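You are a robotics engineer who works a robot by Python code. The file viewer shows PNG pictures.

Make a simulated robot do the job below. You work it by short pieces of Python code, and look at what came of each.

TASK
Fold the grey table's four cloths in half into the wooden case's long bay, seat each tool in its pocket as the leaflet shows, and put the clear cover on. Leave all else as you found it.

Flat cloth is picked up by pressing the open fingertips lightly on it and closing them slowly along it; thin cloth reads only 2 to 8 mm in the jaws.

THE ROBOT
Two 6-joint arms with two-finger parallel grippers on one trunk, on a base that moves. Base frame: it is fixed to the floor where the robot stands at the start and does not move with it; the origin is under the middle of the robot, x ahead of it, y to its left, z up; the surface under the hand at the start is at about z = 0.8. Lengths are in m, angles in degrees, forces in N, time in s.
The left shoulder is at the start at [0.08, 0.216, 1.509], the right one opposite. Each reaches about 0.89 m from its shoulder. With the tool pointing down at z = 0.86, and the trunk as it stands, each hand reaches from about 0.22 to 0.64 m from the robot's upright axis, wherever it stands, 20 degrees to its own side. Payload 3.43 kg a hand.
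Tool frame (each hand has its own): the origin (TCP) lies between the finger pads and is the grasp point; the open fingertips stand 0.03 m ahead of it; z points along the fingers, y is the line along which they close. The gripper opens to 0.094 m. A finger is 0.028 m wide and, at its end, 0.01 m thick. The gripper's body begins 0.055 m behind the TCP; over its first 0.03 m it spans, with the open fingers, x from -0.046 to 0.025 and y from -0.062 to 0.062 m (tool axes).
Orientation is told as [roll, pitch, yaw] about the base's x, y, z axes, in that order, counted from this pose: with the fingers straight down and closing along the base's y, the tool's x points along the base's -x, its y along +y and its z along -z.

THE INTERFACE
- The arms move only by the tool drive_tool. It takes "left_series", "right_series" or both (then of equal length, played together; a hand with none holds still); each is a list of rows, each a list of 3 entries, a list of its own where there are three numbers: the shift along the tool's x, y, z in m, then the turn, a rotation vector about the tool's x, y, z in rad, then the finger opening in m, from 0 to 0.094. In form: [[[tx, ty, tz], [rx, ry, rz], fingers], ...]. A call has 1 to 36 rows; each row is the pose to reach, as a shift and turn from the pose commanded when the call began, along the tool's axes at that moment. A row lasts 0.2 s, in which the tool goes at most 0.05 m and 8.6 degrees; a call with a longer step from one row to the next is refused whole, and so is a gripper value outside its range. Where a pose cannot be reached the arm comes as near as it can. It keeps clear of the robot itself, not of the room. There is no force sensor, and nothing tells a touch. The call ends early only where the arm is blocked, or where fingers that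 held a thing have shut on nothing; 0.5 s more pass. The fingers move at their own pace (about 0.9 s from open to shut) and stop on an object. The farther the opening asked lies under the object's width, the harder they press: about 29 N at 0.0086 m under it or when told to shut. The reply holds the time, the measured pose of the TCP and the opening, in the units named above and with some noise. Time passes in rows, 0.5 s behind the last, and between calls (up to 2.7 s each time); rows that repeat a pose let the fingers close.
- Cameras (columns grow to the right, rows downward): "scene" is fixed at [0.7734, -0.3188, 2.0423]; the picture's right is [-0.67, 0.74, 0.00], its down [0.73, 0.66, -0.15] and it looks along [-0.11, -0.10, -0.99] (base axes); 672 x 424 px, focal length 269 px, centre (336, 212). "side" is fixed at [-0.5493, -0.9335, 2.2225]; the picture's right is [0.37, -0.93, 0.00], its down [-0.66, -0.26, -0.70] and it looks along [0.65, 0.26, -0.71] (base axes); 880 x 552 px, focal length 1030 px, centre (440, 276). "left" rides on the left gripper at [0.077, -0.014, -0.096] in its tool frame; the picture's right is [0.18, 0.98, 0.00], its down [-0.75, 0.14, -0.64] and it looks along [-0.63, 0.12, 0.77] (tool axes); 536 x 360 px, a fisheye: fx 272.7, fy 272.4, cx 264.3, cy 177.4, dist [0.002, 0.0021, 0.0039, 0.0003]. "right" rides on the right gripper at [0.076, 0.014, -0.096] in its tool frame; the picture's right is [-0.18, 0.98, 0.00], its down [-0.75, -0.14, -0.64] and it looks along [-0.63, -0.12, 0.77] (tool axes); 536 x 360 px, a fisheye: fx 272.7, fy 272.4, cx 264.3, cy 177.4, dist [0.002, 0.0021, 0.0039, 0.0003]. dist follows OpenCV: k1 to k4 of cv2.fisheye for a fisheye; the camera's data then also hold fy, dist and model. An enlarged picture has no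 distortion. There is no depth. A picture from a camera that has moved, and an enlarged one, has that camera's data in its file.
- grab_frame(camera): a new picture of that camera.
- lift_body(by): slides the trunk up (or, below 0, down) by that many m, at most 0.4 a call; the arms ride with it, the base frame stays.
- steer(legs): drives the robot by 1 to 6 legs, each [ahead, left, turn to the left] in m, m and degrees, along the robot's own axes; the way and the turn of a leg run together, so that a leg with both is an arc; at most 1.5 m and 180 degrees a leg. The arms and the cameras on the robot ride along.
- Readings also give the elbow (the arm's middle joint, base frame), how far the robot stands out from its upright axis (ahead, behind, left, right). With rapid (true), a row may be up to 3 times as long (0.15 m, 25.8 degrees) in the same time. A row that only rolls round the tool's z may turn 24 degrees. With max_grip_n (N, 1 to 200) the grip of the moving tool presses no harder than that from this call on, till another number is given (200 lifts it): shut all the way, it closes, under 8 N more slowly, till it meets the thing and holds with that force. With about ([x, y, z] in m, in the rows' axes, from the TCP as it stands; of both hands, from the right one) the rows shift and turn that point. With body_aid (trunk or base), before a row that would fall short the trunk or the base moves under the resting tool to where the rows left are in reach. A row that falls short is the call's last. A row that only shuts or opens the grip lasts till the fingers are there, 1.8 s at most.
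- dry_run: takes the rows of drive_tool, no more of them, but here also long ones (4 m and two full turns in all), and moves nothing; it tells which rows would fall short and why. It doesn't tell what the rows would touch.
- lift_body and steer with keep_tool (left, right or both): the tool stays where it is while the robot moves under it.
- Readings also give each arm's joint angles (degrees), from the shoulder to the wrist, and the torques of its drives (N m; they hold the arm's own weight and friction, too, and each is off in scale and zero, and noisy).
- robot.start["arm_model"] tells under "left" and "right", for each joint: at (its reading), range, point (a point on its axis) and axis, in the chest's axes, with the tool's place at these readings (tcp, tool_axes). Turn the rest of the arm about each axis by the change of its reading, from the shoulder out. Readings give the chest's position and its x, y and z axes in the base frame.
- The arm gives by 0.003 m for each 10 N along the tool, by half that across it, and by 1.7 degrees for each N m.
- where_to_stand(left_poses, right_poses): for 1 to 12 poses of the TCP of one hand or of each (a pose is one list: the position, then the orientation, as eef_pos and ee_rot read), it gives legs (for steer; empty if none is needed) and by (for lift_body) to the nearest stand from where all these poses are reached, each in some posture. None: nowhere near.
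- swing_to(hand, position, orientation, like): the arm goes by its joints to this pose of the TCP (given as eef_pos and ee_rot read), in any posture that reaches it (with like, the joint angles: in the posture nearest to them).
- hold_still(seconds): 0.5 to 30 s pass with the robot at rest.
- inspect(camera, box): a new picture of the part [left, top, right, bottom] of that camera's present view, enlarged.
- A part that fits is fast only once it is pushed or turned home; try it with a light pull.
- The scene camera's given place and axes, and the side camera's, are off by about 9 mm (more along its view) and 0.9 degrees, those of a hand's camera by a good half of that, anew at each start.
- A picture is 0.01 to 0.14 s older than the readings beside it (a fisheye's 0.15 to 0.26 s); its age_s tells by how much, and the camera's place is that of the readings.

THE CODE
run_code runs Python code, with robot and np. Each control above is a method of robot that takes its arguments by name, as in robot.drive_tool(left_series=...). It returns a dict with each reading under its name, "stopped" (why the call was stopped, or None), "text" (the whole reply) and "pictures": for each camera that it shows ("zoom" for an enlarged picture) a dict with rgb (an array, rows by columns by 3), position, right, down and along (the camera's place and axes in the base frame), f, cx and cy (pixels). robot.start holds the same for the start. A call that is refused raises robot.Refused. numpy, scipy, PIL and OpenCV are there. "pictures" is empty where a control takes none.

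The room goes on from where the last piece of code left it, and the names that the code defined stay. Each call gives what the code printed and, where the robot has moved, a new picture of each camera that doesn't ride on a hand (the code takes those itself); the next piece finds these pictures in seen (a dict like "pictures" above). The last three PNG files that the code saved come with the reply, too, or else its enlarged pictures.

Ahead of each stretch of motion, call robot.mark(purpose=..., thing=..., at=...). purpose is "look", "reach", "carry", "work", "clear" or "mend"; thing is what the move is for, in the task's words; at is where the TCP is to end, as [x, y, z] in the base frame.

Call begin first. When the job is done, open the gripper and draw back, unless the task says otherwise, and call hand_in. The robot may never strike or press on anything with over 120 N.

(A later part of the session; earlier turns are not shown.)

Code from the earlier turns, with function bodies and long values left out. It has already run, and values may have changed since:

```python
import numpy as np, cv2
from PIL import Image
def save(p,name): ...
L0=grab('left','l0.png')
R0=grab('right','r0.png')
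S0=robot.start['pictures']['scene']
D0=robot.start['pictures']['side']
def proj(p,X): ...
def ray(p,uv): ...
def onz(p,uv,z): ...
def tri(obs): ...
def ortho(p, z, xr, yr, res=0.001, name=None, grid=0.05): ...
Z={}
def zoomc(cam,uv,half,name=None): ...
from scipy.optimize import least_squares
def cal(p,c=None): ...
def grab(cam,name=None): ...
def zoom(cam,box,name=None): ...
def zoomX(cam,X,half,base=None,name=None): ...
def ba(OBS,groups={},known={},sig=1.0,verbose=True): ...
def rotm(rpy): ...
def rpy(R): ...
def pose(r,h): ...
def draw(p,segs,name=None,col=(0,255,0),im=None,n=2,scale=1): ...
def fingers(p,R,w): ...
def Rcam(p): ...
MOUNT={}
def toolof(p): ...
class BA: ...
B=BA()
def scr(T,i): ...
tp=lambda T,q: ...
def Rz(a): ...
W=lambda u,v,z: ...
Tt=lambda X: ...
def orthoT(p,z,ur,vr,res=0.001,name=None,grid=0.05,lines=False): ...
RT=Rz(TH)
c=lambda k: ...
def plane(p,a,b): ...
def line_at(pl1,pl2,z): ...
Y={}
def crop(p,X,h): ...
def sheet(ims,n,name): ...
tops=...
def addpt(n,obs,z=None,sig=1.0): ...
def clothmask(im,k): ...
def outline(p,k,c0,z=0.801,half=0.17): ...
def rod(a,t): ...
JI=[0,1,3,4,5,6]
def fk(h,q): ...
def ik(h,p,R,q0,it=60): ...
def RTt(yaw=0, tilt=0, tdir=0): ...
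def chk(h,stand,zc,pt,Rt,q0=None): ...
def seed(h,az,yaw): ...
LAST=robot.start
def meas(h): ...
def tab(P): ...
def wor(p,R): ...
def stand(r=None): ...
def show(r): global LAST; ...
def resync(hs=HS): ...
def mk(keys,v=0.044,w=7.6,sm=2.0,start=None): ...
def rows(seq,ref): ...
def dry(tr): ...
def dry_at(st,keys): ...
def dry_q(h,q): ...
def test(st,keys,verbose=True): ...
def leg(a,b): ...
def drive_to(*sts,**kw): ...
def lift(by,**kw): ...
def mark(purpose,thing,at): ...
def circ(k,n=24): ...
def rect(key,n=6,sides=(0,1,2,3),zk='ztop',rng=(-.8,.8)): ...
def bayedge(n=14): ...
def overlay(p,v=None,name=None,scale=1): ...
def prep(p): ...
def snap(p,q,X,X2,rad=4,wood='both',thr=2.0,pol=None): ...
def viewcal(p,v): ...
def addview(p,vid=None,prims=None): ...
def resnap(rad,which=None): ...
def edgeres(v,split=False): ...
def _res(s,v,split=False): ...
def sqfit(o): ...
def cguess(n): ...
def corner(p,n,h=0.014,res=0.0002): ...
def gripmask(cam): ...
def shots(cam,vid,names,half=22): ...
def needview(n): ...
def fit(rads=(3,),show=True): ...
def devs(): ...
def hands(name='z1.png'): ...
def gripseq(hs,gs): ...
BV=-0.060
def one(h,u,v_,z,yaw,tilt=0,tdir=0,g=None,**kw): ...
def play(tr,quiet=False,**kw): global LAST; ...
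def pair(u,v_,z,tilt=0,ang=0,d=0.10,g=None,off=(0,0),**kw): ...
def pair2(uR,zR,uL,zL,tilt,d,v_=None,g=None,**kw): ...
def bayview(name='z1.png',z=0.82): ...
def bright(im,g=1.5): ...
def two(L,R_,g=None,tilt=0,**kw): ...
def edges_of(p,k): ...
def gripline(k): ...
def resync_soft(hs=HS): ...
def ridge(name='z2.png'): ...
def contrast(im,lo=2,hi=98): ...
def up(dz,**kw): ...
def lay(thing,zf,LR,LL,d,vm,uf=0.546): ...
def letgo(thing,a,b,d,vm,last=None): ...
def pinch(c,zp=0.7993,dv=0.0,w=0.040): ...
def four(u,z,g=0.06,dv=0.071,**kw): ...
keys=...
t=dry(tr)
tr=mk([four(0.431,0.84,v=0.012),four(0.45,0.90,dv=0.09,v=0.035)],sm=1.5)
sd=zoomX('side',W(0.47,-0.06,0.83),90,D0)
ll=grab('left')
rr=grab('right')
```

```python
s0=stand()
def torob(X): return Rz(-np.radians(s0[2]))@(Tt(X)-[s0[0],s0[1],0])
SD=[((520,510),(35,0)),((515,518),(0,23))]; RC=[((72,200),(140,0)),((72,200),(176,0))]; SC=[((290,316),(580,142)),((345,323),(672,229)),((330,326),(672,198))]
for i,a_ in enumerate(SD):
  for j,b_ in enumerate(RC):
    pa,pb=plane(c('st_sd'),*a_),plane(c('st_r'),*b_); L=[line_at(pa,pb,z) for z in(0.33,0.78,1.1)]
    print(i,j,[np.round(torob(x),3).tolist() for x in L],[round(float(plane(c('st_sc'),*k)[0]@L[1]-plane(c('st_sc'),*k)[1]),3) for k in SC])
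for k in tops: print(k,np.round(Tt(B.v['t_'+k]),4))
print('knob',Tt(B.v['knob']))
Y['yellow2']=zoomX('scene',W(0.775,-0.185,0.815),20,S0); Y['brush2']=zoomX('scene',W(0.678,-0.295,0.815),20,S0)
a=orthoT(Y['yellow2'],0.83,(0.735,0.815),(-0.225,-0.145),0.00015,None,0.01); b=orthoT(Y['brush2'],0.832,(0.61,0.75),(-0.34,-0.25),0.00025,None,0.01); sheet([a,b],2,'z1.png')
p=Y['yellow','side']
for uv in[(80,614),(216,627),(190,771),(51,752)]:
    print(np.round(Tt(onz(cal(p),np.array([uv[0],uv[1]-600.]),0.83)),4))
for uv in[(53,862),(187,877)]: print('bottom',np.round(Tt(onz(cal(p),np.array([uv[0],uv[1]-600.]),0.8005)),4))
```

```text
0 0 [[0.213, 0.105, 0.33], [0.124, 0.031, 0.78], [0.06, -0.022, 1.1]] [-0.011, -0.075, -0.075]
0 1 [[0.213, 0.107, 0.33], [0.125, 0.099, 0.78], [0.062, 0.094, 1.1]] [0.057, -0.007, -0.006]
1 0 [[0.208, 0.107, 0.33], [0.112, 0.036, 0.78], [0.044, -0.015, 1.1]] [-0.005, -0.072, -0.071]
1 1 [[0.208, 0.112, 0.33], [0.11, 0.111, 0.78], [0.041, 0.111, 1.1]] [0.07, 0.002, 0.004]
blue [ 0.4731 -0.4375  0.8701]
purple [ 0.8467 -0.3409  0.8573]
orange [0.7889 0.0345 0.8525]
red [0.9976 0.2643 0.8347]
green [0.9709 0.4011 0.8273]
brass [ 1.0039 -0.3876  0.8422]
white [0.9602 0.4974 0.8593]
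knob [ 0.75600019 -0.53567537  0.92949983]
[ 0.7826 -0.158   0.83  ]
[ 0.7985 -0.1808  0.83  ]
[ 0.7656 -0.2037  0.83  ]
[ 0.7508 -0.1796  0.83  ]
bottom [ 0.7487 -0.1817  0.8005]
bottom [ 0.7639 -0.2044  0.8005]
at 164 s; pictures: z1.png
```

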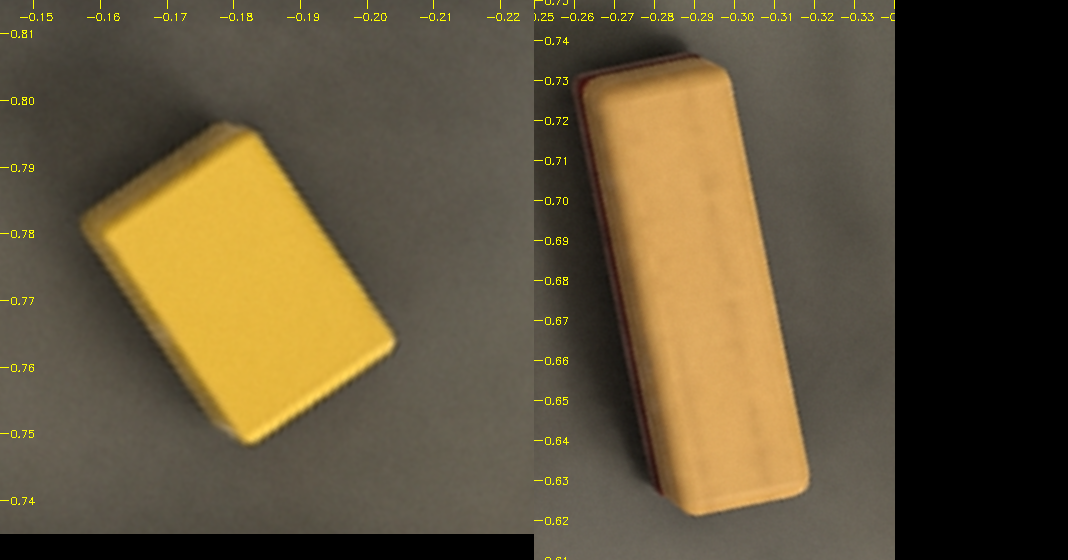

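```python
ZT=0.8005
SH={'blue':dict(R=.0163,hb=.046,r=.0102,H=.0696),'purple':dict(R=.0088,hb=.038,r=.005,H=.0568),'orange':dict(R=.0108,hb=.033,r=.00675,H=.052),
    'white':dict(R=.0136,hb=.040,r=.0086,H=.0588),'red':dict(R=.0188,hb=.025,r=.011,H=.034),'green':dict(R=.0228,hb=.026,r=.0226,H=.0268),'brass':dict(R=.0298,hb=.024,r=.0138,H=.0417)}
def revcurves(sh,base,axis,C,parts=('top','bot','side'),zmax=None):
    """sample points (and their neighbours) on a solid of revolution; world frame"""
    axis=axis/np.linalg.norm(axis); d=C-base; e1=d-axis*(d@axis); D_=np.linalg.norm(e1); e1/=D_; e2=np.cross(axis,e1); out=[]
    ring=lambda r,h,a:base+axis*h+r*(np.cos(a)[:,None]*e1+np.sin(a)[:,None]*e2)
    if 'top' in parts:
        a=np.linspace(0,2*np.pi,24,endpoint=False); out.append((ring(sh['r'],sh['H'],a),ring(sh['r'],sh['H'],a+.02)))
    if D_>sh['R']*1.2:
        t=np.arccos(sh['R']/D_)
        if 'bot' in parts:
            a=np.linspace(-t*.9,t*.9,15); out.append((ring(sh['R'],0.0003,a),ring(sh['R'],0.0003,a+.02)))
        if 'side' in parts:
            for s in(-1,1):
                hs=np.linspace(0.003,(zmax or sh['hb'])-0.003,6); X=ring(sh['R'],0,np.array([s*t]))+hs[:,None]*axis; out.append((X,X+axis*.001))
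    return np.concatenate([o[0] for o in out]),np.concatenate([o[1] for o in out])
def modelfit(pics,curves,x0,sd,rads=(12,6,3),thr=2.0,mask=None):
    """curves(x,C)->points, neighbours; sd: prior spread of x"""
    x=np.array(x0,float); x0=x.copy(); sd=np.array(sd,float); qs=[cal(p) for p in pics]
    for rad in rads:
        E=[]
        for p,q in zip(pics,qs):
            X,X2=curves(x,q['position']); ok,uv,n=snap(p,q,X,X2,rad,None,thr)
            if mask: ok&=mask(p,q,X)
            E.append((ok,uv,n))
        def f(y): return np.concatenate([(((proj(q,curves(y,q['position'])[0])-uv)*n).sum(1))[ok] for q,(ok,uv,n) in zip(qs,E)]+[(y-x0)/sd])
        s=least_squares(f,x,loss='cauchy',f_scale=max(1.0,rad/4),x_scale=sd); x=s.x
    r=s.fun[:-len(x)]; info='n %d med %.2f px inl %.2f'%(len(r),np.median(np.abs(r)),np.mean(np.abs(r)<1.5))
    ims=[]
    for p,q,(ok,uv,n) in zip(pics,qs,E):
        im=np.asarray(p['rgb']).astype(np.uint8).copy()
        for u,o in zip(proj(q,curves(x,q['position'])[0]),ok):
            if np.abs(u).max()<5000: cv2.circle(im,(int(u[0]*16),int(u[1]*16)),20,(0,255,0) if o else (255,0,255),-1,cv2.LINE_AA,4)
        ims.append(im)
    return x,info,ims
POS={}; ims_=[]
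for k in SH:
    t=Tt(B.v['t_'+k]); X=W(t[0],t[1],ZT+SH[k]['H']/2)
    pics=[crop(zoomX('side',X,36,D0),X,170),crop(zoomX('scene',X,24,S0),X,90)]
    def cv(x,C,k=k): return revcurves(dict(SH[k],H=x[2],R=x[3],r=x[4]),W(x[0],x[1],x[5]),np.array([0,0,1.]),C)
    x,info,ims=modelfit(pics,cv,[t[0],t[1],SH[k]['H'],SH[k]['R'],SH[k]['r'],ZT],[.003,.003,.002,.0005,.0005,.001],(8,5,3))
    POS[k]=x[:2]; print(k,np.round(x,4),info); ims_+=[ims[0]]; SH[k].update(H=x[2],r=x[4])
sheet(ims_,4,'z1.png')
```

```text
blue [ 0.4731 -0.4377  0.0683  0.0165  0.0101  0.8018] n 100 med 0.41 px inl 0.93
purple [ 0.8465 -0.3409  0.0571  0.009   0.005   0.8004] n 95 med 0.24 px inl 0.92
orange [0.7888 0.0344 0.0526 0.0109 0.0067 0.8004] n 100 med 0.22 px inl 1.00
white [0.9603 0.4977 0.0586 0.0138 0.0084 0.8005] n 100 med 0.24 px inl 0.98
red [0.9974 0.2644 0.0351 0.0189 0.011  0.8001] n 89 med 0.23 px inl 0.93
green [0.9712 0.4018 0.0267 0.0228 0.0228 0.8004] n 102 med 0.17 px inl 0.99
brass [ 1.0037 -0.3876  0.0429  0.0295  0.0135  0.7994] n 89 med 0.49 px inl 0.87
at 164 s; pictures: z1.png
```

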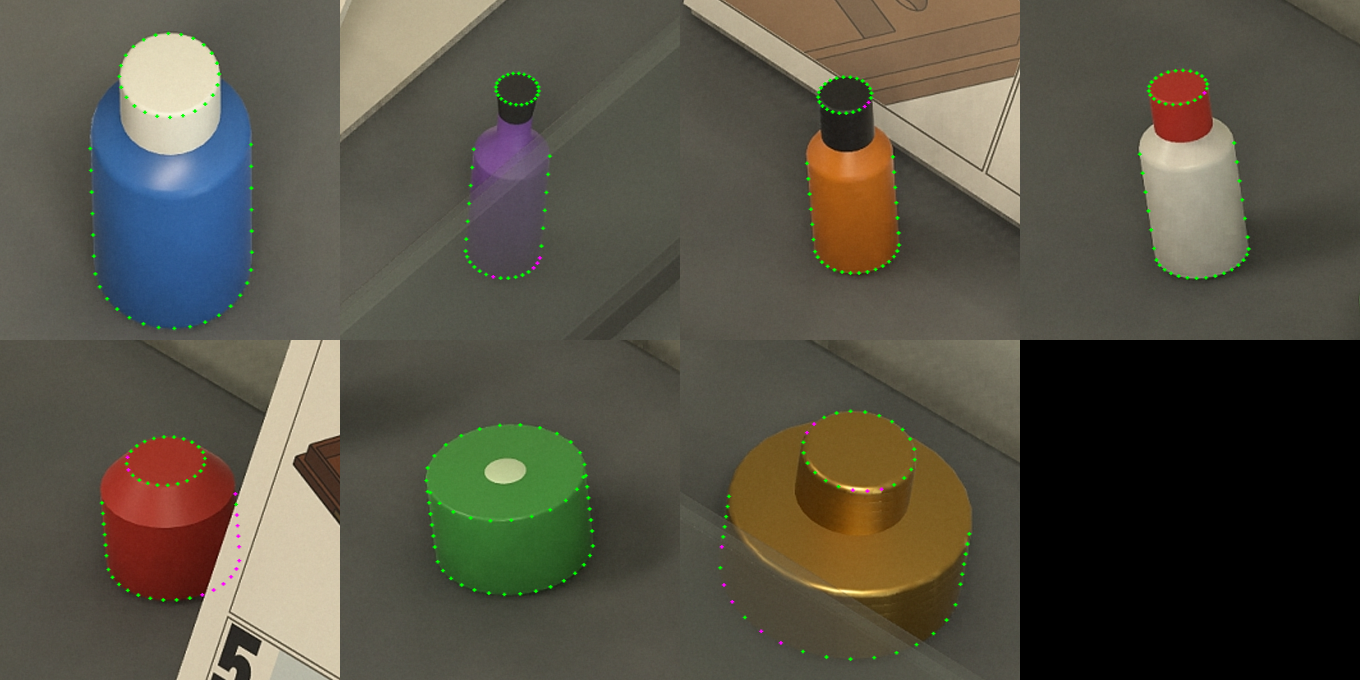

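```python
SH['blue']['H']=0.0696; SH['brass']['H']=0.042; SH['red']['H']=0.0348; ZT=0.8004
def boxcurves(half,base,R,C,parts=('top','bot'),rr=0.0):
    """edges of a box (half=(a,b,H)); only silhouette edges"""
    a,b,H=half; c=(C-base)@R; out=[]; t=np.linspace(-.8,.8,9)
    for ax,(e,o) in enumerate(((a,b),(b,a))):
        for s in(-1,1):
            front=s*c[ax]>e
            if ('bot' if front else 'top') not in parts: continue
            def P(tt):
                q=np.zeros((len(tt),3)); q[:,ax]=s*(e-(0 if front else 0.3*rr)); q[:,1-ax]=tt*o; q[:,2]=0.0003 if front else H-0.3*rr; return base+q@R.T
            out.append((P(t),P(t+.01)))
    return np.concatenate([o[0] for o in out]),np.concatenate([o[1] for o in out])
BX={'brush':(0.0549,0.017,0.034,0.003),'yellow':(0.0199,0.0139,0.031,0.001)}; ims_=[]
for k,g in(('brush',(0.678,-0.289,11.5)),('yellow',(0.773,-0.181,33))):
    X=W(g[0],g[1],0.816); pics=[crop(zoomX('side',X,45,D0),X,270),crop(zoomX('scene',X,24,S0),X,170)]
    def cv(x,C,k=k): return boxcurves((x[3],x[4],x[5]),W(x[0],x[1],ZT),RT@Rz(np.radians(x[2])),C,rr=BX[k][3])
    x,info,ims=modelfit(pics,cv,[*g,*BX[k][:3]],[.003,.003,3,.0005,.0005,.003],(12,6,3)); POS[k]=x[:3]; print(k,np.round(x,4),info); ims_+=ims; BX[k]=(*BX[k][:2],x[5],BX[k][3])
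sheet(ims_,2,'z1.png')
PK={k:B.v['P_'+k][:2].copy() for k in list(SH)+list(BX)}
T3=(0.175,-0.28,55,1.409)
K=lambda u,v,z,yaw:one('right',u,v,z,yaw)
test(T3,[K(*PK['blue'],0.89,50),K(*PK['blue'],0.845,50),K(0.678,-0.289,0.885,12),K(0.678,-0.289,0.817,12),K(*PK['brush'],0.89,90),K(*PK['brush'],0.843,90),K(0.8465,-0.341,0.9,90),K(0.8465,-0.341,0.82,90),K(*PK['purple'],0.88,90),K(0.789,0.034,0.9,90),K(0.789,0.034,0.817,90),K(*PK['orange'],0.9,90),K(1.004,-0.388,0.903,30)])
def fakecam(h,p,R):
    t,Rm=MOUNT[h]; Rc=RT@R@Rm; q=dict(L0 if h=='left' else R0); q.pop('rgb'); q['position']=RT@(p+R@t); q['right'],q['down'],q['along']=Rc.T; return cal(q)
for pos,yaw in[((0.50,0.22),10),((0.52,0.22),-20),((0.56,0.22),-10),((0.56,0.22),-40)]:
    k=one('left',*pos,0.975,yaw)['left']; q=fakecam('left',k[0],k[1]); print(pos,yaw,{n:np.round(proj(q,W(*PK[n],0.84))).astype(int).tolist() for n in('brush','blue','purple','brass')},np.round(chk('left',T3,1.409,k[0],k[1])[0][JI]))
print('beam',Tt(onz(cal(S0),np.array([[605,176.],[672,165]]),0.0)))
```

```text
brush [ 0.6769 -0.2927 11.3582  0.052   0.0152  0.0441] n 72 med 0.22 px inl 0.86
yellow [ 7.70900e-01 -1.83100e-01  3.40785e+01  1.77000e-02  1.36000e-02
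  3.69000e-02] n 68 med 0.22 px inl 1.00
(0.175, -0.28, 55, 1.409) every row is in reach
    [([11, 4, 107, 0, -110, -6], 0.0)]
    [([11, 2, 100, 0, -102, -6], 0.0)]
    [([45, -10, 120, 0, -110, -2], 0.0)]
    [([45, -11, 109, 0, -98, -2], 0.0)]
    [([2, 16, 91, 0, -106, -37], 0.0)]
    [([2, 15, 83, 0, -98, -37], 0.0)]
    [([55, 16, 92, 0, -108, -90], 0.0)]
    [([55, 15, 79, 0, -94, -90], 0.0)]
    [([25, -6, 115, 0, -109, -60], 0.0)]
    [([11, 32, 68, 0, -99, -46], 0.0)]
    [([11, 33, 50, 0, -83, -46], 0.0)]
    [([18, -1, 114, 0, -113, -53], 0.0)]
    [([60, 48, 39, 0, -87, -35], 0.0)]
(0.5, 0.22) 10 {'brush': [81, 140], 'blue': [25, 122], 'purple': [-16, 108], 'brass': [98, 103]} [ -21.   36.   74.    0. -110.  -24.]
(0.52, 0.22) -20 {'brush': [144, 192], 'blue': [92, 199], 'purple': [54, 203], 'brass': [142, 154]} [ -22.   39.   69.    0. -108.  -53.]
(0.56, 0.22) -10 {'brush': [112, 150], 'blue': [55, 152], 'purple': [15, 154], 'brass': [117, 105]} [ -24.   45.   56.    0. -102.  -41.]
(0.56, 0.22) -40 {'brush': [180, 200], 'blue': [134, 221], 'purple': [102, 236], 'brass': [164, 162]} [ -24.   45.   56.    0. -102.  -71.]
beam [[-1.24713474  0.36925108  0.        ]
 [-1.75230097  0.52808082  0.        ]]
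at 164 s; pictures: scene, side, z1.png
```

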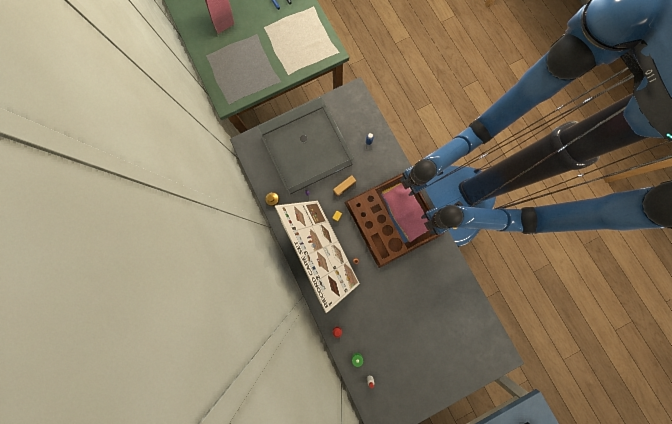

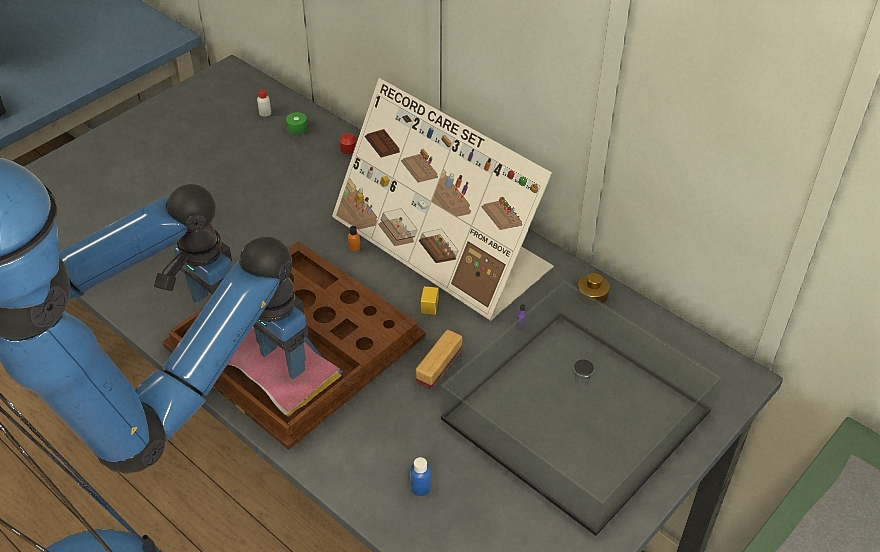

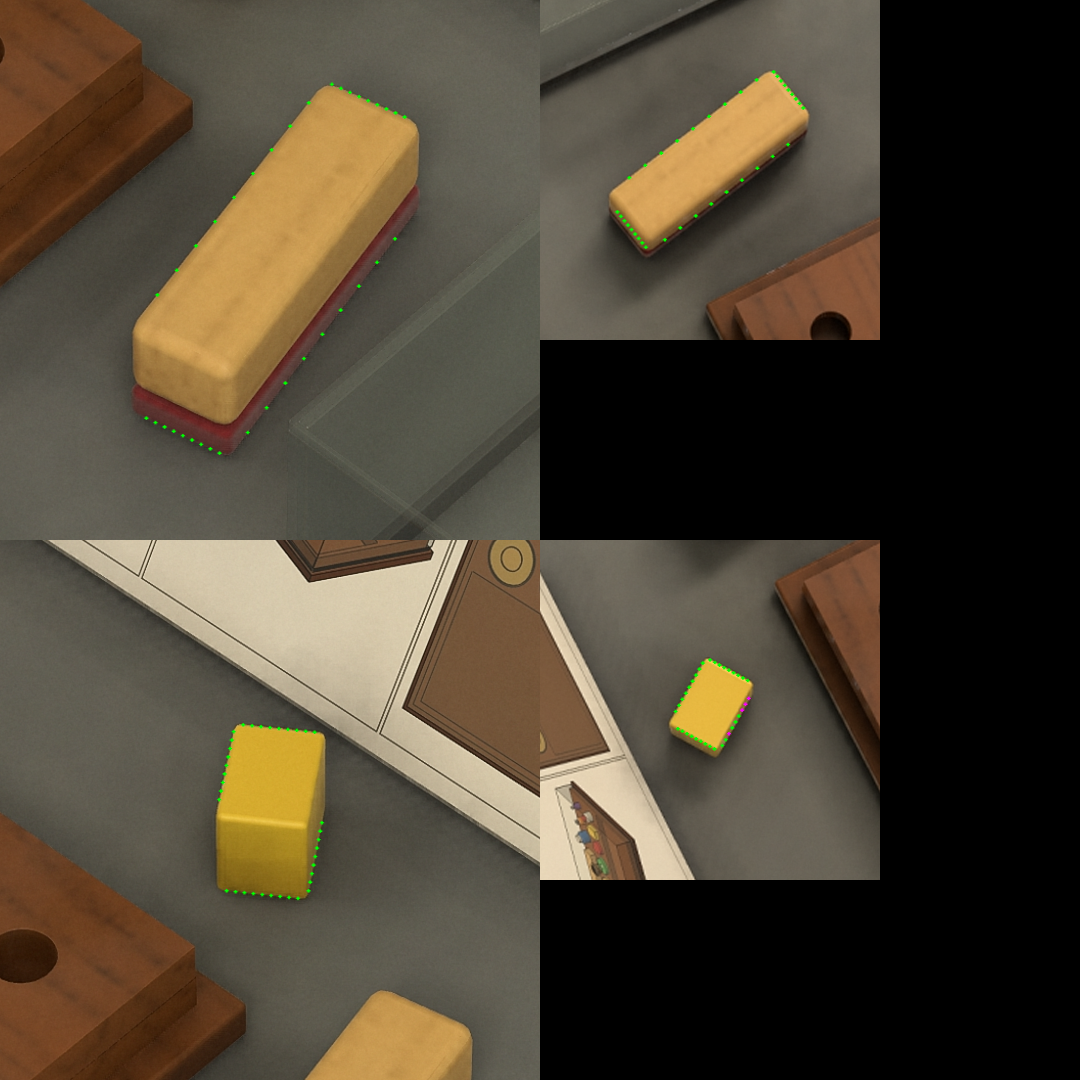

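```python
BX={'brush':(0.0549,0.017,0.036,0.003),'yellow':(0.0199,0.0139,0.032,0.001)}; ims_=[]
for k,g in(('brush',(0.678,-0.2905,11.4)),('yellow',(0.772,-0.182,34))):
    X=W(g[0],g[1],0.816); pics=[crop(zoomX('side',X,45,D0),X,270),crop(zoomX('scene',X,24,S0),X,170)]
    def cv(x,C,k=k): return boxcurves((BX[k][0],BX[k][1],x[3]),W(x[0],x[1],ZT),RT@Rz(np.radians(x[2])),C,('top','bot') if C[2]>2.1 else('top',),rr=BX[k][3])
    x,info,ims=modelfit(pics,cv,[*g,BX[k][2]],[.003,.003,3,.003],(12,6,3)); POS[k]=x[:3]; print(k,np.round(x,4),info); BX[k]=(*BX[k][:2],x[3],BX[k][3])
def ride(k,h,a,b):
    """pose that stands at k once the base has gone from a to b"""
    p,R,g=k[h]; A=Rz(np.radians(a[2]-b[2])); return {h:(A@(p-[b[0],b[1],0])+[a[0],a[1],0],A@R,g)}
resync_soft()
park=ride(one('left',0.53,0.22,0.975,0,g=0.05),'left',stand(),T3)
mark('reach','blue bottle',(*POS['blue'],0.85))
tr=mk([dict(one('right',*POS['blue'],0.89,-5,g=0.052),**park)]); t=dry(tr); assert 'every' in t,t
r=play(tr); devs()
def look(h,X,half=45):
    return zoomX(h,X,half,grab(h))
def locate(h,k,pos=None,z0=None,parts=('top','bot','side'),half=50,name='z1.png',mask=None,extra=()):
    pos=POS[k] if pos is None else pos; z0=ZT if z0 is None else z0
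    p=look(h,W(*pos[:2],z0+SH[k]['H']*0.5),half)
    x,info,ims=modelfit([p]+list(extra),lambda x,C:revcurves(SH[k],W(x[0],x[1],z0),np.array([0,0,1.]),C,parts),pos[:2],[.003,.003],(14,7,4),mask=mask)
    if name: sheet(ims,len(ims),name)
    print(k,'seen at',np.round(x,4),'diff mm',np.round(1000*(x-pos[:2]),1),info); return x
xb=locate('right','blue')
```

```text
brush [ 0.6795 -0.2905 11.3494  0.0363] n 45 med 0.18 px inl 0.80
yellow [ 7.72300e-01 -1.81900e-01  3.40619e+01  3.27000e-02] n 54 med 0.36 px inl 1.00
t 166.6 stopped None stand [ 0.002  0.008 -0.481  1.409]
  left [ 0.6157 -0.0011  1.0031] [ -0.3   0.2 -55.5] grip 0.0495 err [ 0.4  0.2 -1.9] q [-22.3, 40.3, 0.0, 65.6, 0.1, -106.3, -32.7]
  right [ 0.4735 -0.4383  0.9185] [ 0.3 -0.1 -4.8] grip 0.0526 err [ 0.4 -0.6 -1.5] q [30.0, 16.8, 0.0, 89.0, 0.3, -105.9, -25.6]
left dev mm [-0.3  0.4 -1.2] deg [-0.1   0.37 -0.  ] tq [0.24, 19.49, -0.98, 6.87, -0.01, 0.07, 0.12]
right dev mm [ 0.6 -0.3 -1.4] deg [ 0.25 -0.17  0.17] tq [-0.33, 14.12, 0.19, 7.27, -0.05, 0.01, 0.09]
blue seen at [ 0.4731 -0.4386] diff mm [ 0.  -0.9] n 4 med 0.12 px inl 1.00
at 167 s; pictures: scene, side, z1.png
```

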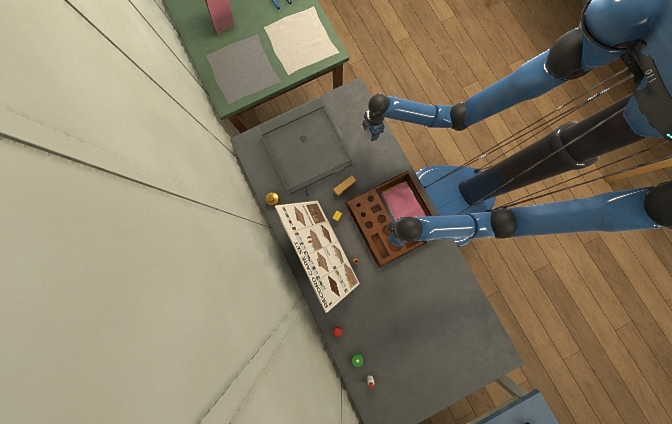

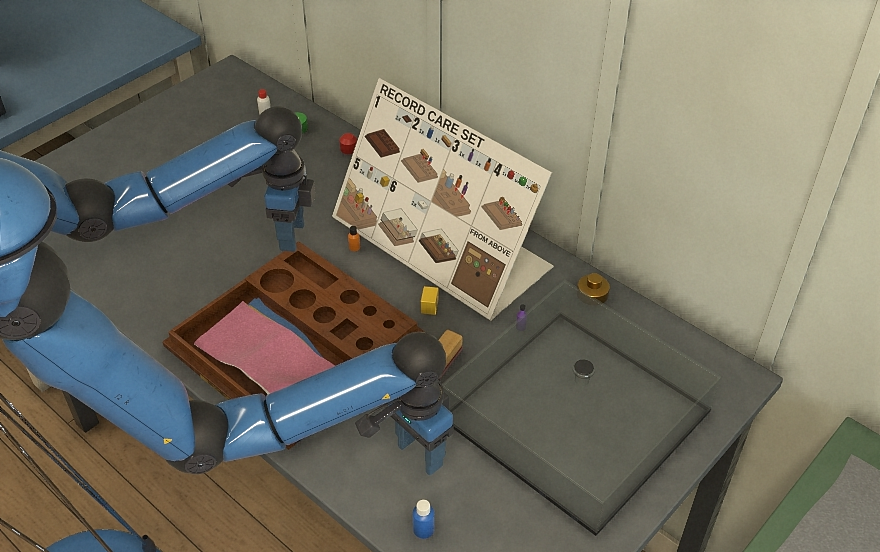

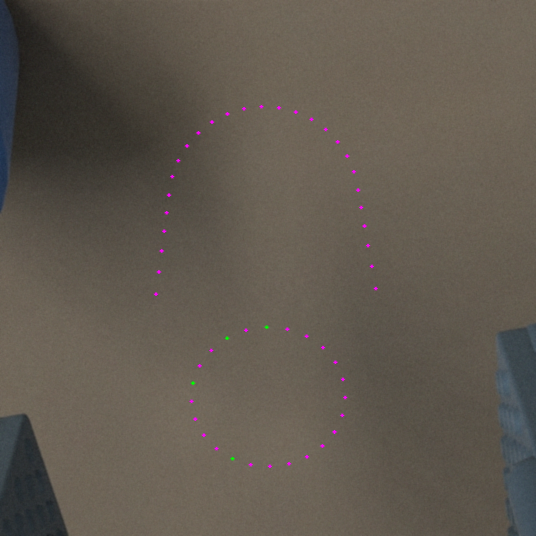

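```python
hands(); sd=zoom('side',[370,420,480,552],'z2.png'); sc=zoom('scene',[345,85,415,155],'z3.png')
print(LAST['text'])
for p,R,g in tr['right']: print(np.round(p,3),np.round(rpy(R),1))
```

```text
clock: 166.6
left_eef_pos: [0.5756, -0.2187, 1.0031]
left_ee_rot: [-0.3, 0.2, -76.2]
left_grip_width: 0.0495
left_joint angles: [-22.3, 40.3, 0.0, 65.6, 0.1, -106.3, -32.7]
left_joint torques: [0.24, 19.49, -0.98, 6.87, -0.01, 0.07, 0.12]
left_elbow: [0.348, -0.002, 1.157]
right_eef_pos: [0.288, -0.5774, 0.9185]
right_ee_rot: [0.3, -0.1, -25.5]
right_grip_width: 0.0526
right_joint angles: [30.0, 16.8, 0.0, 89.0, 0.3, -105.9, -25.6]
right_joint torques: [-0.33, 14.12, 0.19, 7.27, -0.05, 0.01, 0.09]
right_elbow: [0.089, -0.332, 1.073]
left joints allow a turn about the tool's z of: [140.0, -200.0]
right joints allow a turn about the tool's z of: [190.0, -140.0]
trunk travel left (down, up): [-0.741, 0.099]
robot x, y, heading: [0.0062, 0.0057, -21.2]
stands out: [0.67, 0.39, 0.37, 0.5]
chest position: [0.0048, 0.0067, 1.4089]
chest axes: [[0.9324, -0.3613, -0.0001], [0.3613, 0.9324, 0.0], [0.0001, 0.0, 1.0]]
[ 0.451 -0.159  0.93 ] [-0.2  0.  -0.3]
[ 0.453 -0.186  0.929] [-0.2  0.  -0.8]
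[ 0.456 -0.222  0.927] [-0.2  0.  -1.4]
[ 0.459 -0.258  0.926] [-0.1  0.  -2. ]
[ 0.462 -0.294  0.925] [-0.1  0.  -2.6]
[ 0.465 -0.33   0.924] [-0.1  0.  -3.2]
[ 0.467 -0.366  0.922] [-0.1  0.  -3.8]
[ 0.47  -0.402  0.921] [-0.   0.  -4.4]
[ 0.472 -0.429  0.92 ] [-0.   0.  -4.8]
[ 0.473 -0.438  0.92 ] [ 0.  0. -5.]
at 167 s; pictures: z1.png, z2.png, z3.png
```

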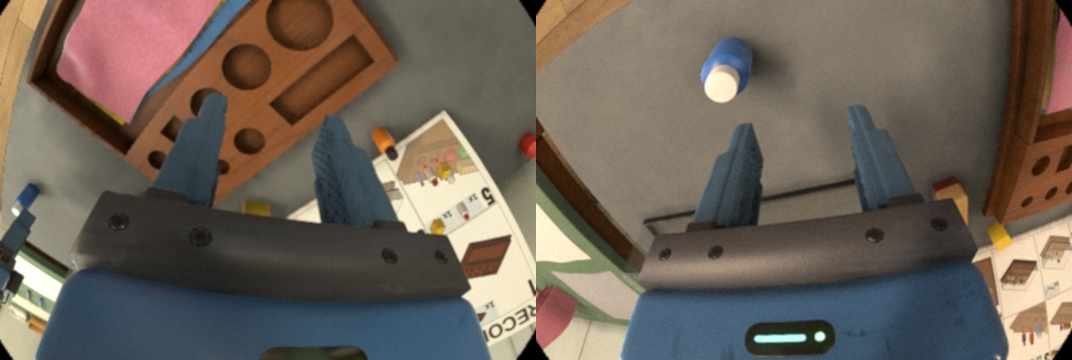

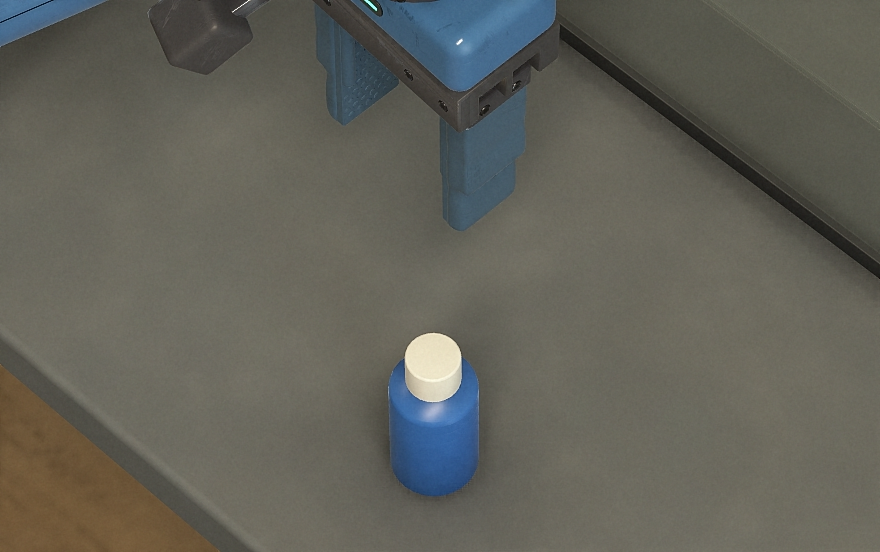

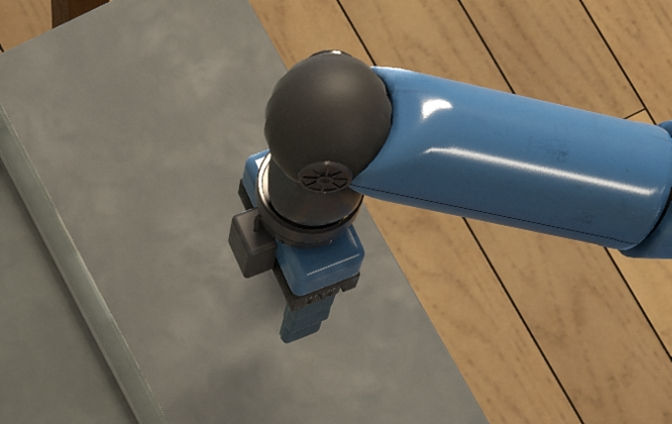

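```python
rr=grab('right'); X,res=tri([(cal(rr),(185,85)),(cal(sd),(433,357))]); print(np.round(Tt(X),4),res)
POS['blue']=Tt(X)[:2]
xb=locate('right','blue',extra=[crop(sd,X-[0,0,.03],170)]); POS['blue']=xb
xb=locate('right','blue',name=None)
D1=grab('side'); S1_=grab('scene')
d=np.abs(cv2.GaussianBlur(D1['rgb'].astype(float),(0,0),1)-cv2.GaussianBlur(D0['rgb'].astype(float),(0,0),1)).max(-1); Image.fromarray(np.clip(d*5,0,255).astype(np.uint8)).save('z2.png')
```

```text
[ 0.4358 -0.4846  0.8502] [array([-0.8, -8.3]), array([ 12.1, -10.5])]
blue seen at [ 0.4348 -0.4853] diff mm [-1.  -0.6] n 38 med 1.52 px inl 0.45
blue seen at [ 0.434  -0.4854] diff mm [-0.8 -0.1] n 23 med 0.94 px inl 0.52
at 167 s; pictures: z1.png, z2.png
```

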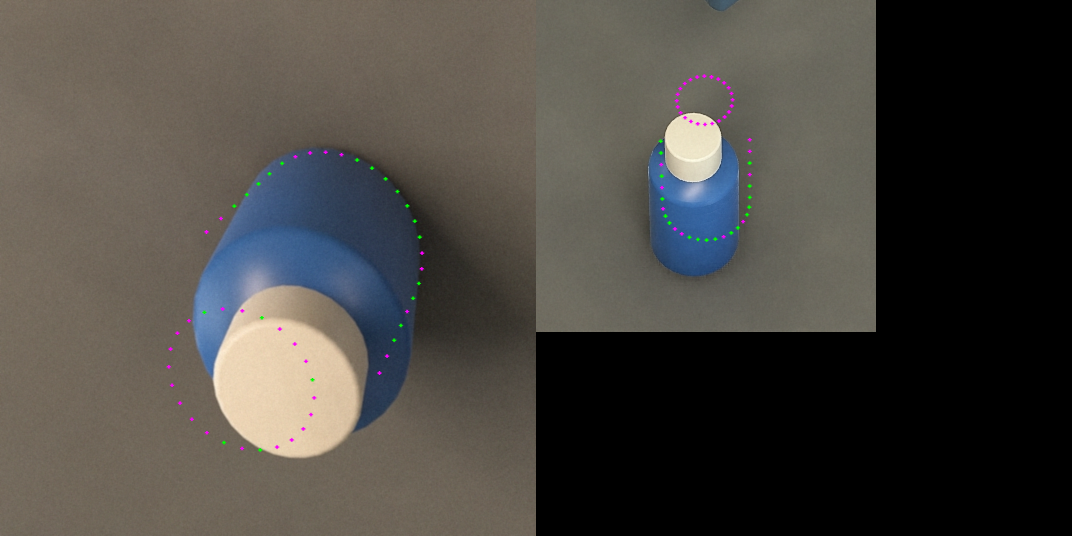

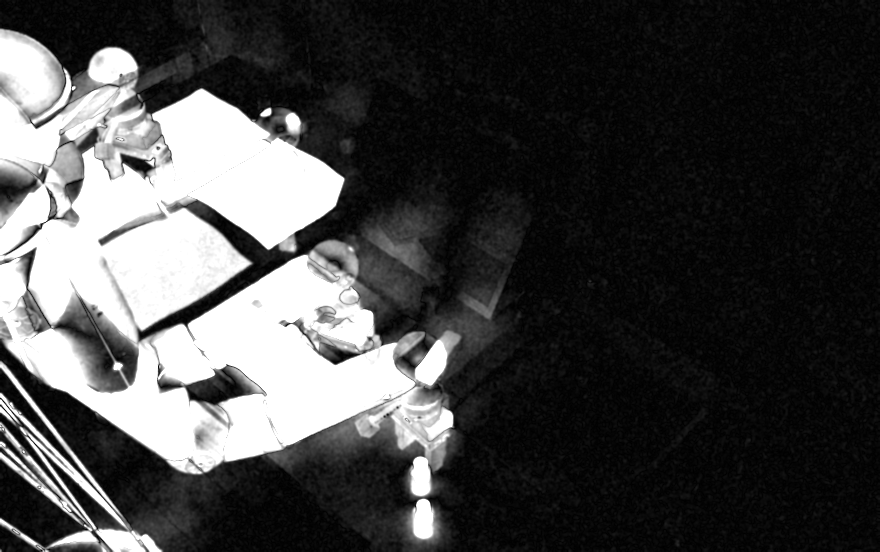

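```python
r=robot.hold_still(seconds=1.0); show(r)
sd=zoom('side',[370,420,480,552]); rr=grab('right','z2.png'); print(rr['age_s'],sd['age_s'])
p0=Tt(onz(cal(sd),np.array([433.,357]),0.87))[:2]; print(p0)
X=W(*p0,0.835)
xb=locate('right','blue',pos=p0,extra=[crop(sd,X,170)]); POS['blue']=xb
xb=locate('right','blue',name=None)
```

```text
t 167.6 stopped None stand [ 0.002  0.008 -0.481  1.409]
  left [ 0.616  -0.0013  1.0031] [ -0.2   0.2 -55.4] grip 0.0495 err [ 0.7 -0.  -1.9] q [-22.3, 40.3, 0.0, 65.7, 0.1, -106.3, -32.6]
  right [ 0.4736 -0.4381  0.9183] [ 0.3 -0.1 -4.8] grip 0.0526 err [ 0.6 -0.3 -1.7] q [29.9, 16.7, 0.0, 89.1, 0.3, -105.9, -25.5]
0.197 0.056
[ 0.4207423  -0.49279683]
blue seen at [ 0.4211 -0.4924] diff mm [0.4 0.4] n 101 med 0.76 px inl 0.95
blue seen at [ 0.4212 -0.4923] diff mm [0. 0.] n 51 med 0.72 px inl 0.90
at 168 s; pictures: scene, side, z2.png, z1.png
```

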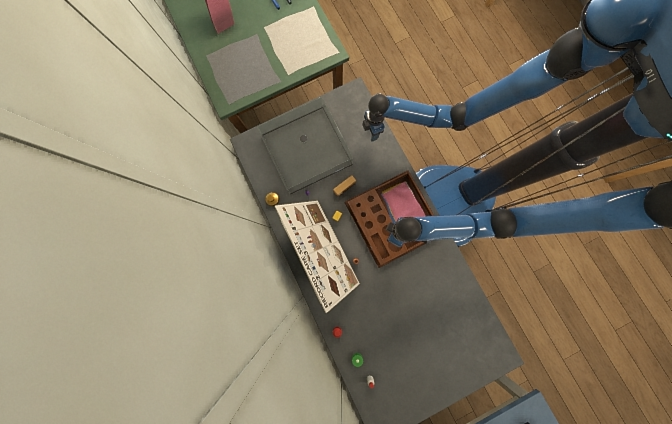

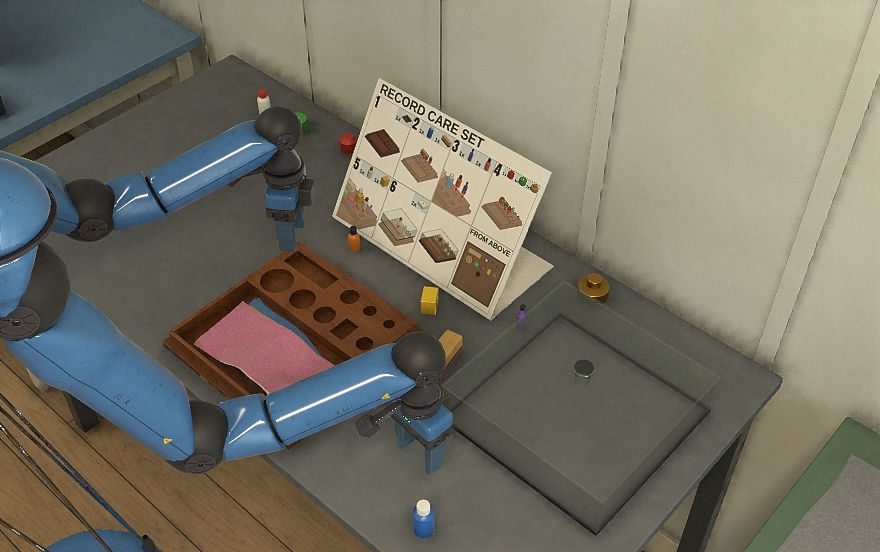

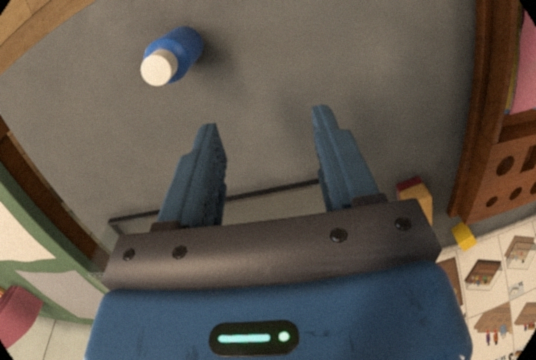

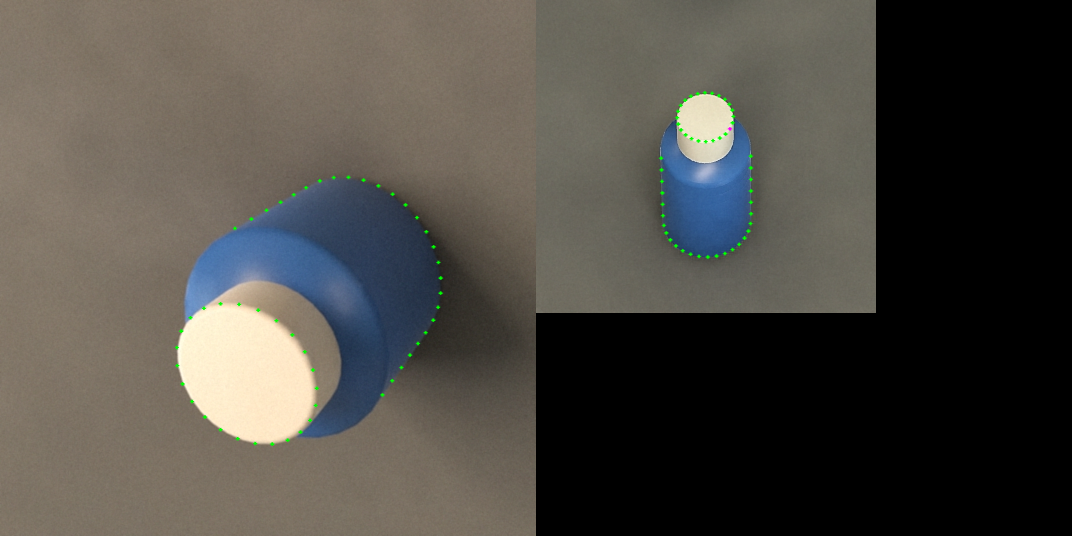

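```python
def go(keys,sm=2.0,**kw):
    tr=mk(keys,sm=sm); t=dry(tr); assert 'every' in t,t
    return play(tr,**kw)
resync_soft()
mark('reach','blue bottle',(*POS['blue'],0.85))
go([one('right',*POS['blue'],0.882,-5,v=0.03)])
xb=locate('right','blue',name=None); assert np.linalg.norm(xb-POS['blue'])<0.004
POS['blue']=xb; resync(('right',))
go([one('right',*xb,0.8205,-5,v=0.022)],sm=1.5); devs()
xb=locate('right','blue',half=75); print('tool',np.round(tab(meas('right'))[0],4))
```

```text
t 168.8 stopped None stand [ 0.002  0.008 -0.479  1.409]
  left [ 0.6159 -0.0013  1.0032] [ -0.2   0.2 -55.4] grip 0.0495 err [ 0.5 -0.3 -1.2] q [-22.3, 40.3, 0.0, 65.7, 0.1, -106.3, -32.6]
  right [ 0.4215 -0.4927  0.9114] [-0.1  0.  -4.8] grip 0.0526 err [ 0.3 -0.4 -0.6] q [39.3, 14.7, 0.0, 90.7, -0.1, -105.4, -35.0]
blue seen at [ 0.4199 -0.4929] diff mm [-1.2 -0.6] n 24 med 1.47 px inl 0.50
t 170.1 stopped None stand [ 0.002  0.008 -0.481  1.409]
  left [ 0.6159 -0.0014  1.0031] [ -0.2   0.2 -55.4] grip 0.0495 err [ 0.6 -0.4 -1.3] q [-22.3, 40.3, 0.0, 65.7, 0.1, -106.3, -32.6]
  right [ 0.4194 -0.4926  0.8506] [ 0.   0.3 -5.2] grip 0.0526 err [-0.5  0.4  0.1] q [39.4, 14.0, 0.0, 80.8, -0.2, -95.0, -34.7]
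left dev mm [ 0.  -0.  -0.6] deg [-0.   -0.01 -0.  ] tq [-0.77, 19.34, -1.64, 6.12, -0.11, -0.02, 0.04]
right dev mm [-0.4  0.7  0.2] deg [-0.01  0.25 -0.22] tq [0.14, 14.13, 0.18, 7.38, 0.02, -0.06, 0.06]
blue seen at [ 0.4199 -0.4924] diff mm [-0.   0.6] n 32 med 1.02 px inl 0.72
tool [ 0.4195 -0.4923  0.8507]
at 170 s; pictures: scene, side, z1.png
```

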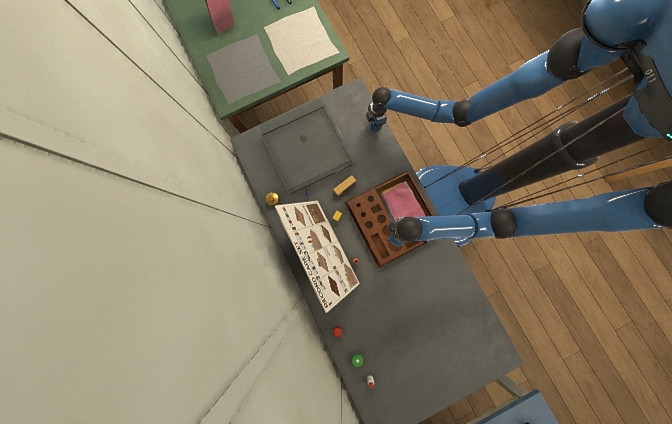

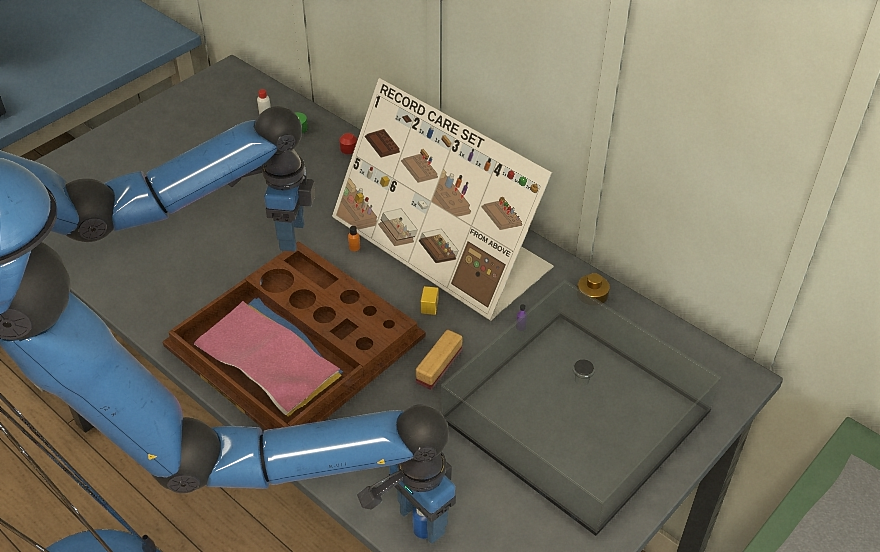

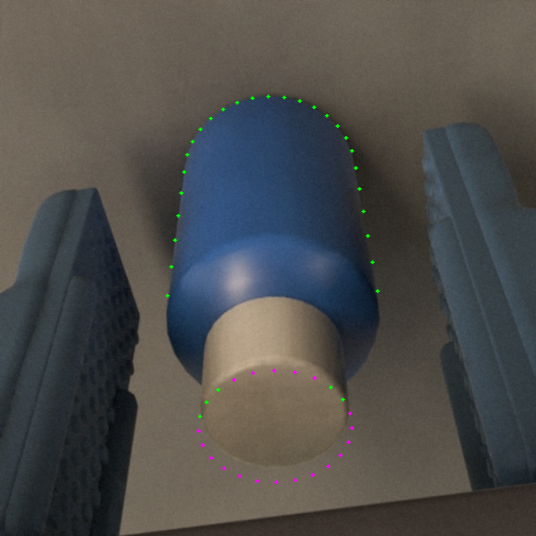

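```python
def close(h,**kw): return play(gripseq((h,),[0.0]),**kw)
def vismask(h,w):
    """False where the fingers or the rail hide a point from the hand's own camera"""
    def m(p,q,X):
        if p['cam']!=h: return np.ones(len(X),bool)
        tp,tR=toolof(p); C=(q['position']-tp)@tR; P=(X-tp)@tR; ok=np.ones(len(X),bool)
        for s in np.linspace(0.02,0.985,80):
            Q=C+(P-C)*s; x,y,z=Q.T
            ok&=~((np.abs(x)<np.where(z>0.008,0.0155,0.019))&(np.abs(y)>w/2-0.002)&(np.abs(y)<w/2+0.015)&(z<0.031)&(z>-0.07))
            ok&=~((np.abs(x)<0.027)&(np.abs(y)<0.055)&(z<-0.053)&(z>-0.1))
        return ok
    return m
INH={}
def inhand(h,k,z0,half=75,name='z1.png',x0=None,tilt_sd=0.3,z_sd=0.0004):
    """pose of the held round tool in the tool frame: bottom centre and axis"""
    tp,tR=meas(h); b0=x0 if x0 is not None else np.array([0,0,((np.r_[tp[:2],z0]-tp)@tR)[2]])
    a0=tR.T@np.array([0,0,1.]) if x0 is None else INH[k][1]
    p=look(h,tp+tR@(b0+a0*SH[k]['H']*0.55),half)
    def geo(x): a=a0+np.array([np.radians(x[3]),0,0]); return x[:3],a/np.linalg.norm(a)
    def cv(x,C): b,a=geo(x); return revcurves(SH[k],tp+tR@b,tR@a,C)
    x,info,ims=modelfit([p],cv,[*b0,0],[.003,.001,z_sd,tilt_sd],(20,10,5,3),mask=vismask(h,LAST[h+'_grip_width']),thr=1.2)
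    if name: sheet(ims,1,name)
    INH[k]=geo(x); print(k,'in hand mm',np.round(x[:3]*1000,2),'z prior',round(b0[2]*1000,2),'tilt',round(x[3],2),info); return x
close('right'); inhand('right','blue',ZT); print(np.round(Tt(meas('right')[0]+meas('right')[1]@INH['blue'][0]),4))
```

```text
t 171.1 stopped None stand [ 0.002  0.008 -0.481  1.409]
  left [ 0.616  -0.0012  1.0031] [ -0.2   0.2 -55.4] grip 0.0495 err [ 0.6 -0.3 -1.3] q [-22.3, 40.3, 0.0, 65.7, 0.1, -106.3, -32.6]
  right [ 0.4193 -0.4925  0.8512] [ 0.   0.3 -5.2] grip 0.0316 err [-0.6  0.5  0.7] q [39.4, 14.0, 0.0, 80.9, -0.2, -95.1, -34.7]
blue in hand mm [-2.04  0.07 53.86] z prior 50.75 tilt -1.49 n 31 med 0.82 px inl 0.84
[ 0.4215 -0.4924  0.7973]
at 171 s; pictures: scene, side, z1.png
```

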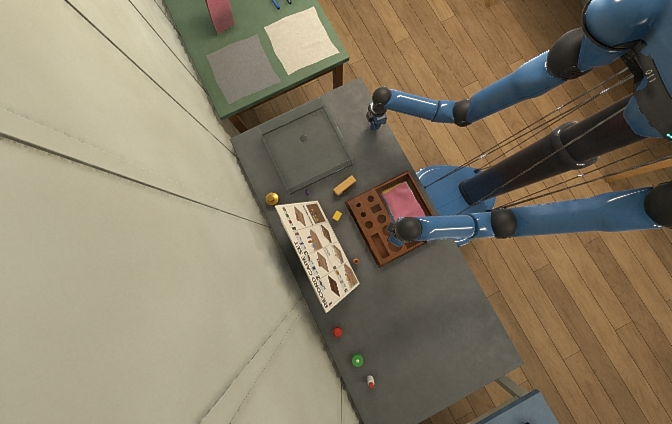

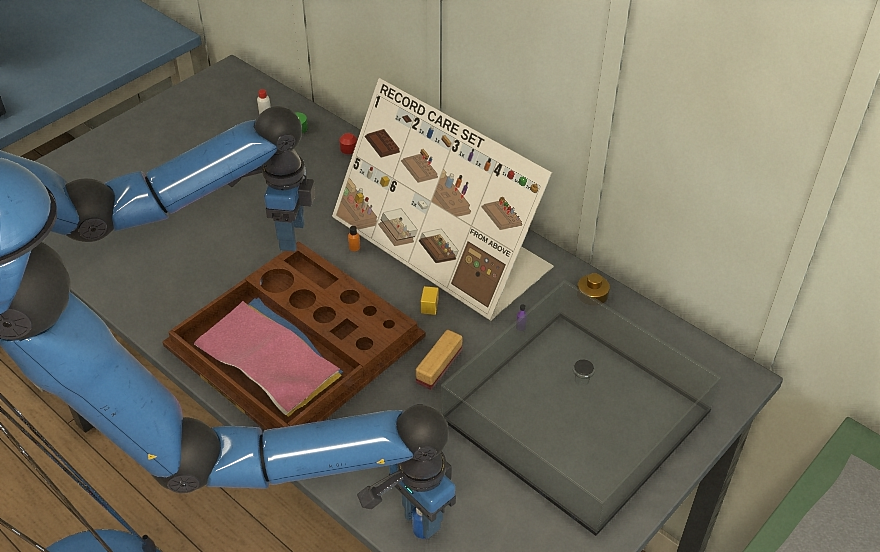

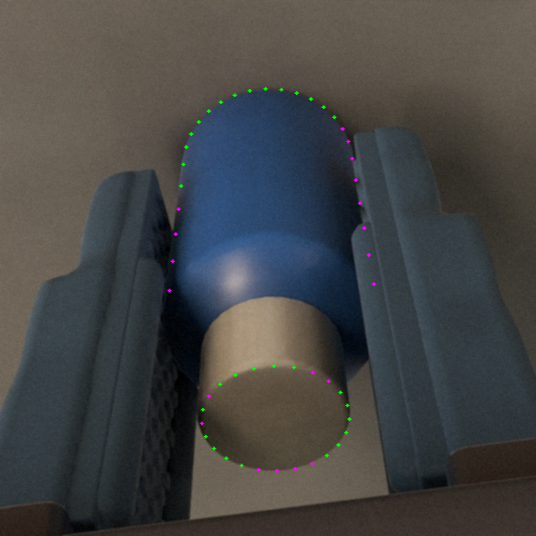

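```python
tp,tR=meas('right'); p=look('right',W(0.421,-0.492,0.84),75); vm=vismask('right',0.0316); UP=np.array([0,0,1.])
for parts in(('top',),('bot',),('side',)):
    x,info,ims=modelfit([p],lambda x,C:revcurves(SH['blue'],W(x[0],x[1],ZT),UP,C,parts),[0.4205,-0.4924],[.003,.003],(20,10,5,3),mask=vm,thr=1.0); print(parts,np.round(x,4),info)
x,info,ims=modelfit([p],lambda x,C:revcurves(dict(SH['blue'],H=x[2]),W(x[0],x[1],ZT),UP,C,('top',)),[0.4195,-0.4924,.0696],[.003,.003,.003],(20,10,5,3),mask=vm,thr=1.0); print('top, free H',np.round(x,4),info)
s_=zoomX('side',W(0.421,-0.492,0.84),40,D0)
im=draw(s_,fingers(tp,tR,0.0326)+[np.array([W(0.4212+.0163*np.cos(a),-0.4923+.0163*np.sin(a),ZT) for a in np.linspace(0,6.3,40)])],'z1.png')
draw(p,fingers(tp,tR,0.0326),'z2.png',im=bright(p['rgb'],1.6)); print(np.round(Tt(tp),4),np.round(rpy(RT.T@tR),2))
```

```text
('top',) [ 0.4196 -0.4919] n 24 med 0.62 px inl 0.83
('bot',) [ 0.4204 -0.4918] n 13 med 0.72 px inl 0.92
('side',) [ 0.4205 -0.4924] n 2 med 0.04 px inl 1.00
top, free H [ 0.4204 -0.4921  0.0687] n 18 med 0.14 px inl 1.00
[ 0.4196 -0.4922  0.8512] [-0.08  0.2  -5.21]
at 171 s; pictures: z1.png, z2.png
```

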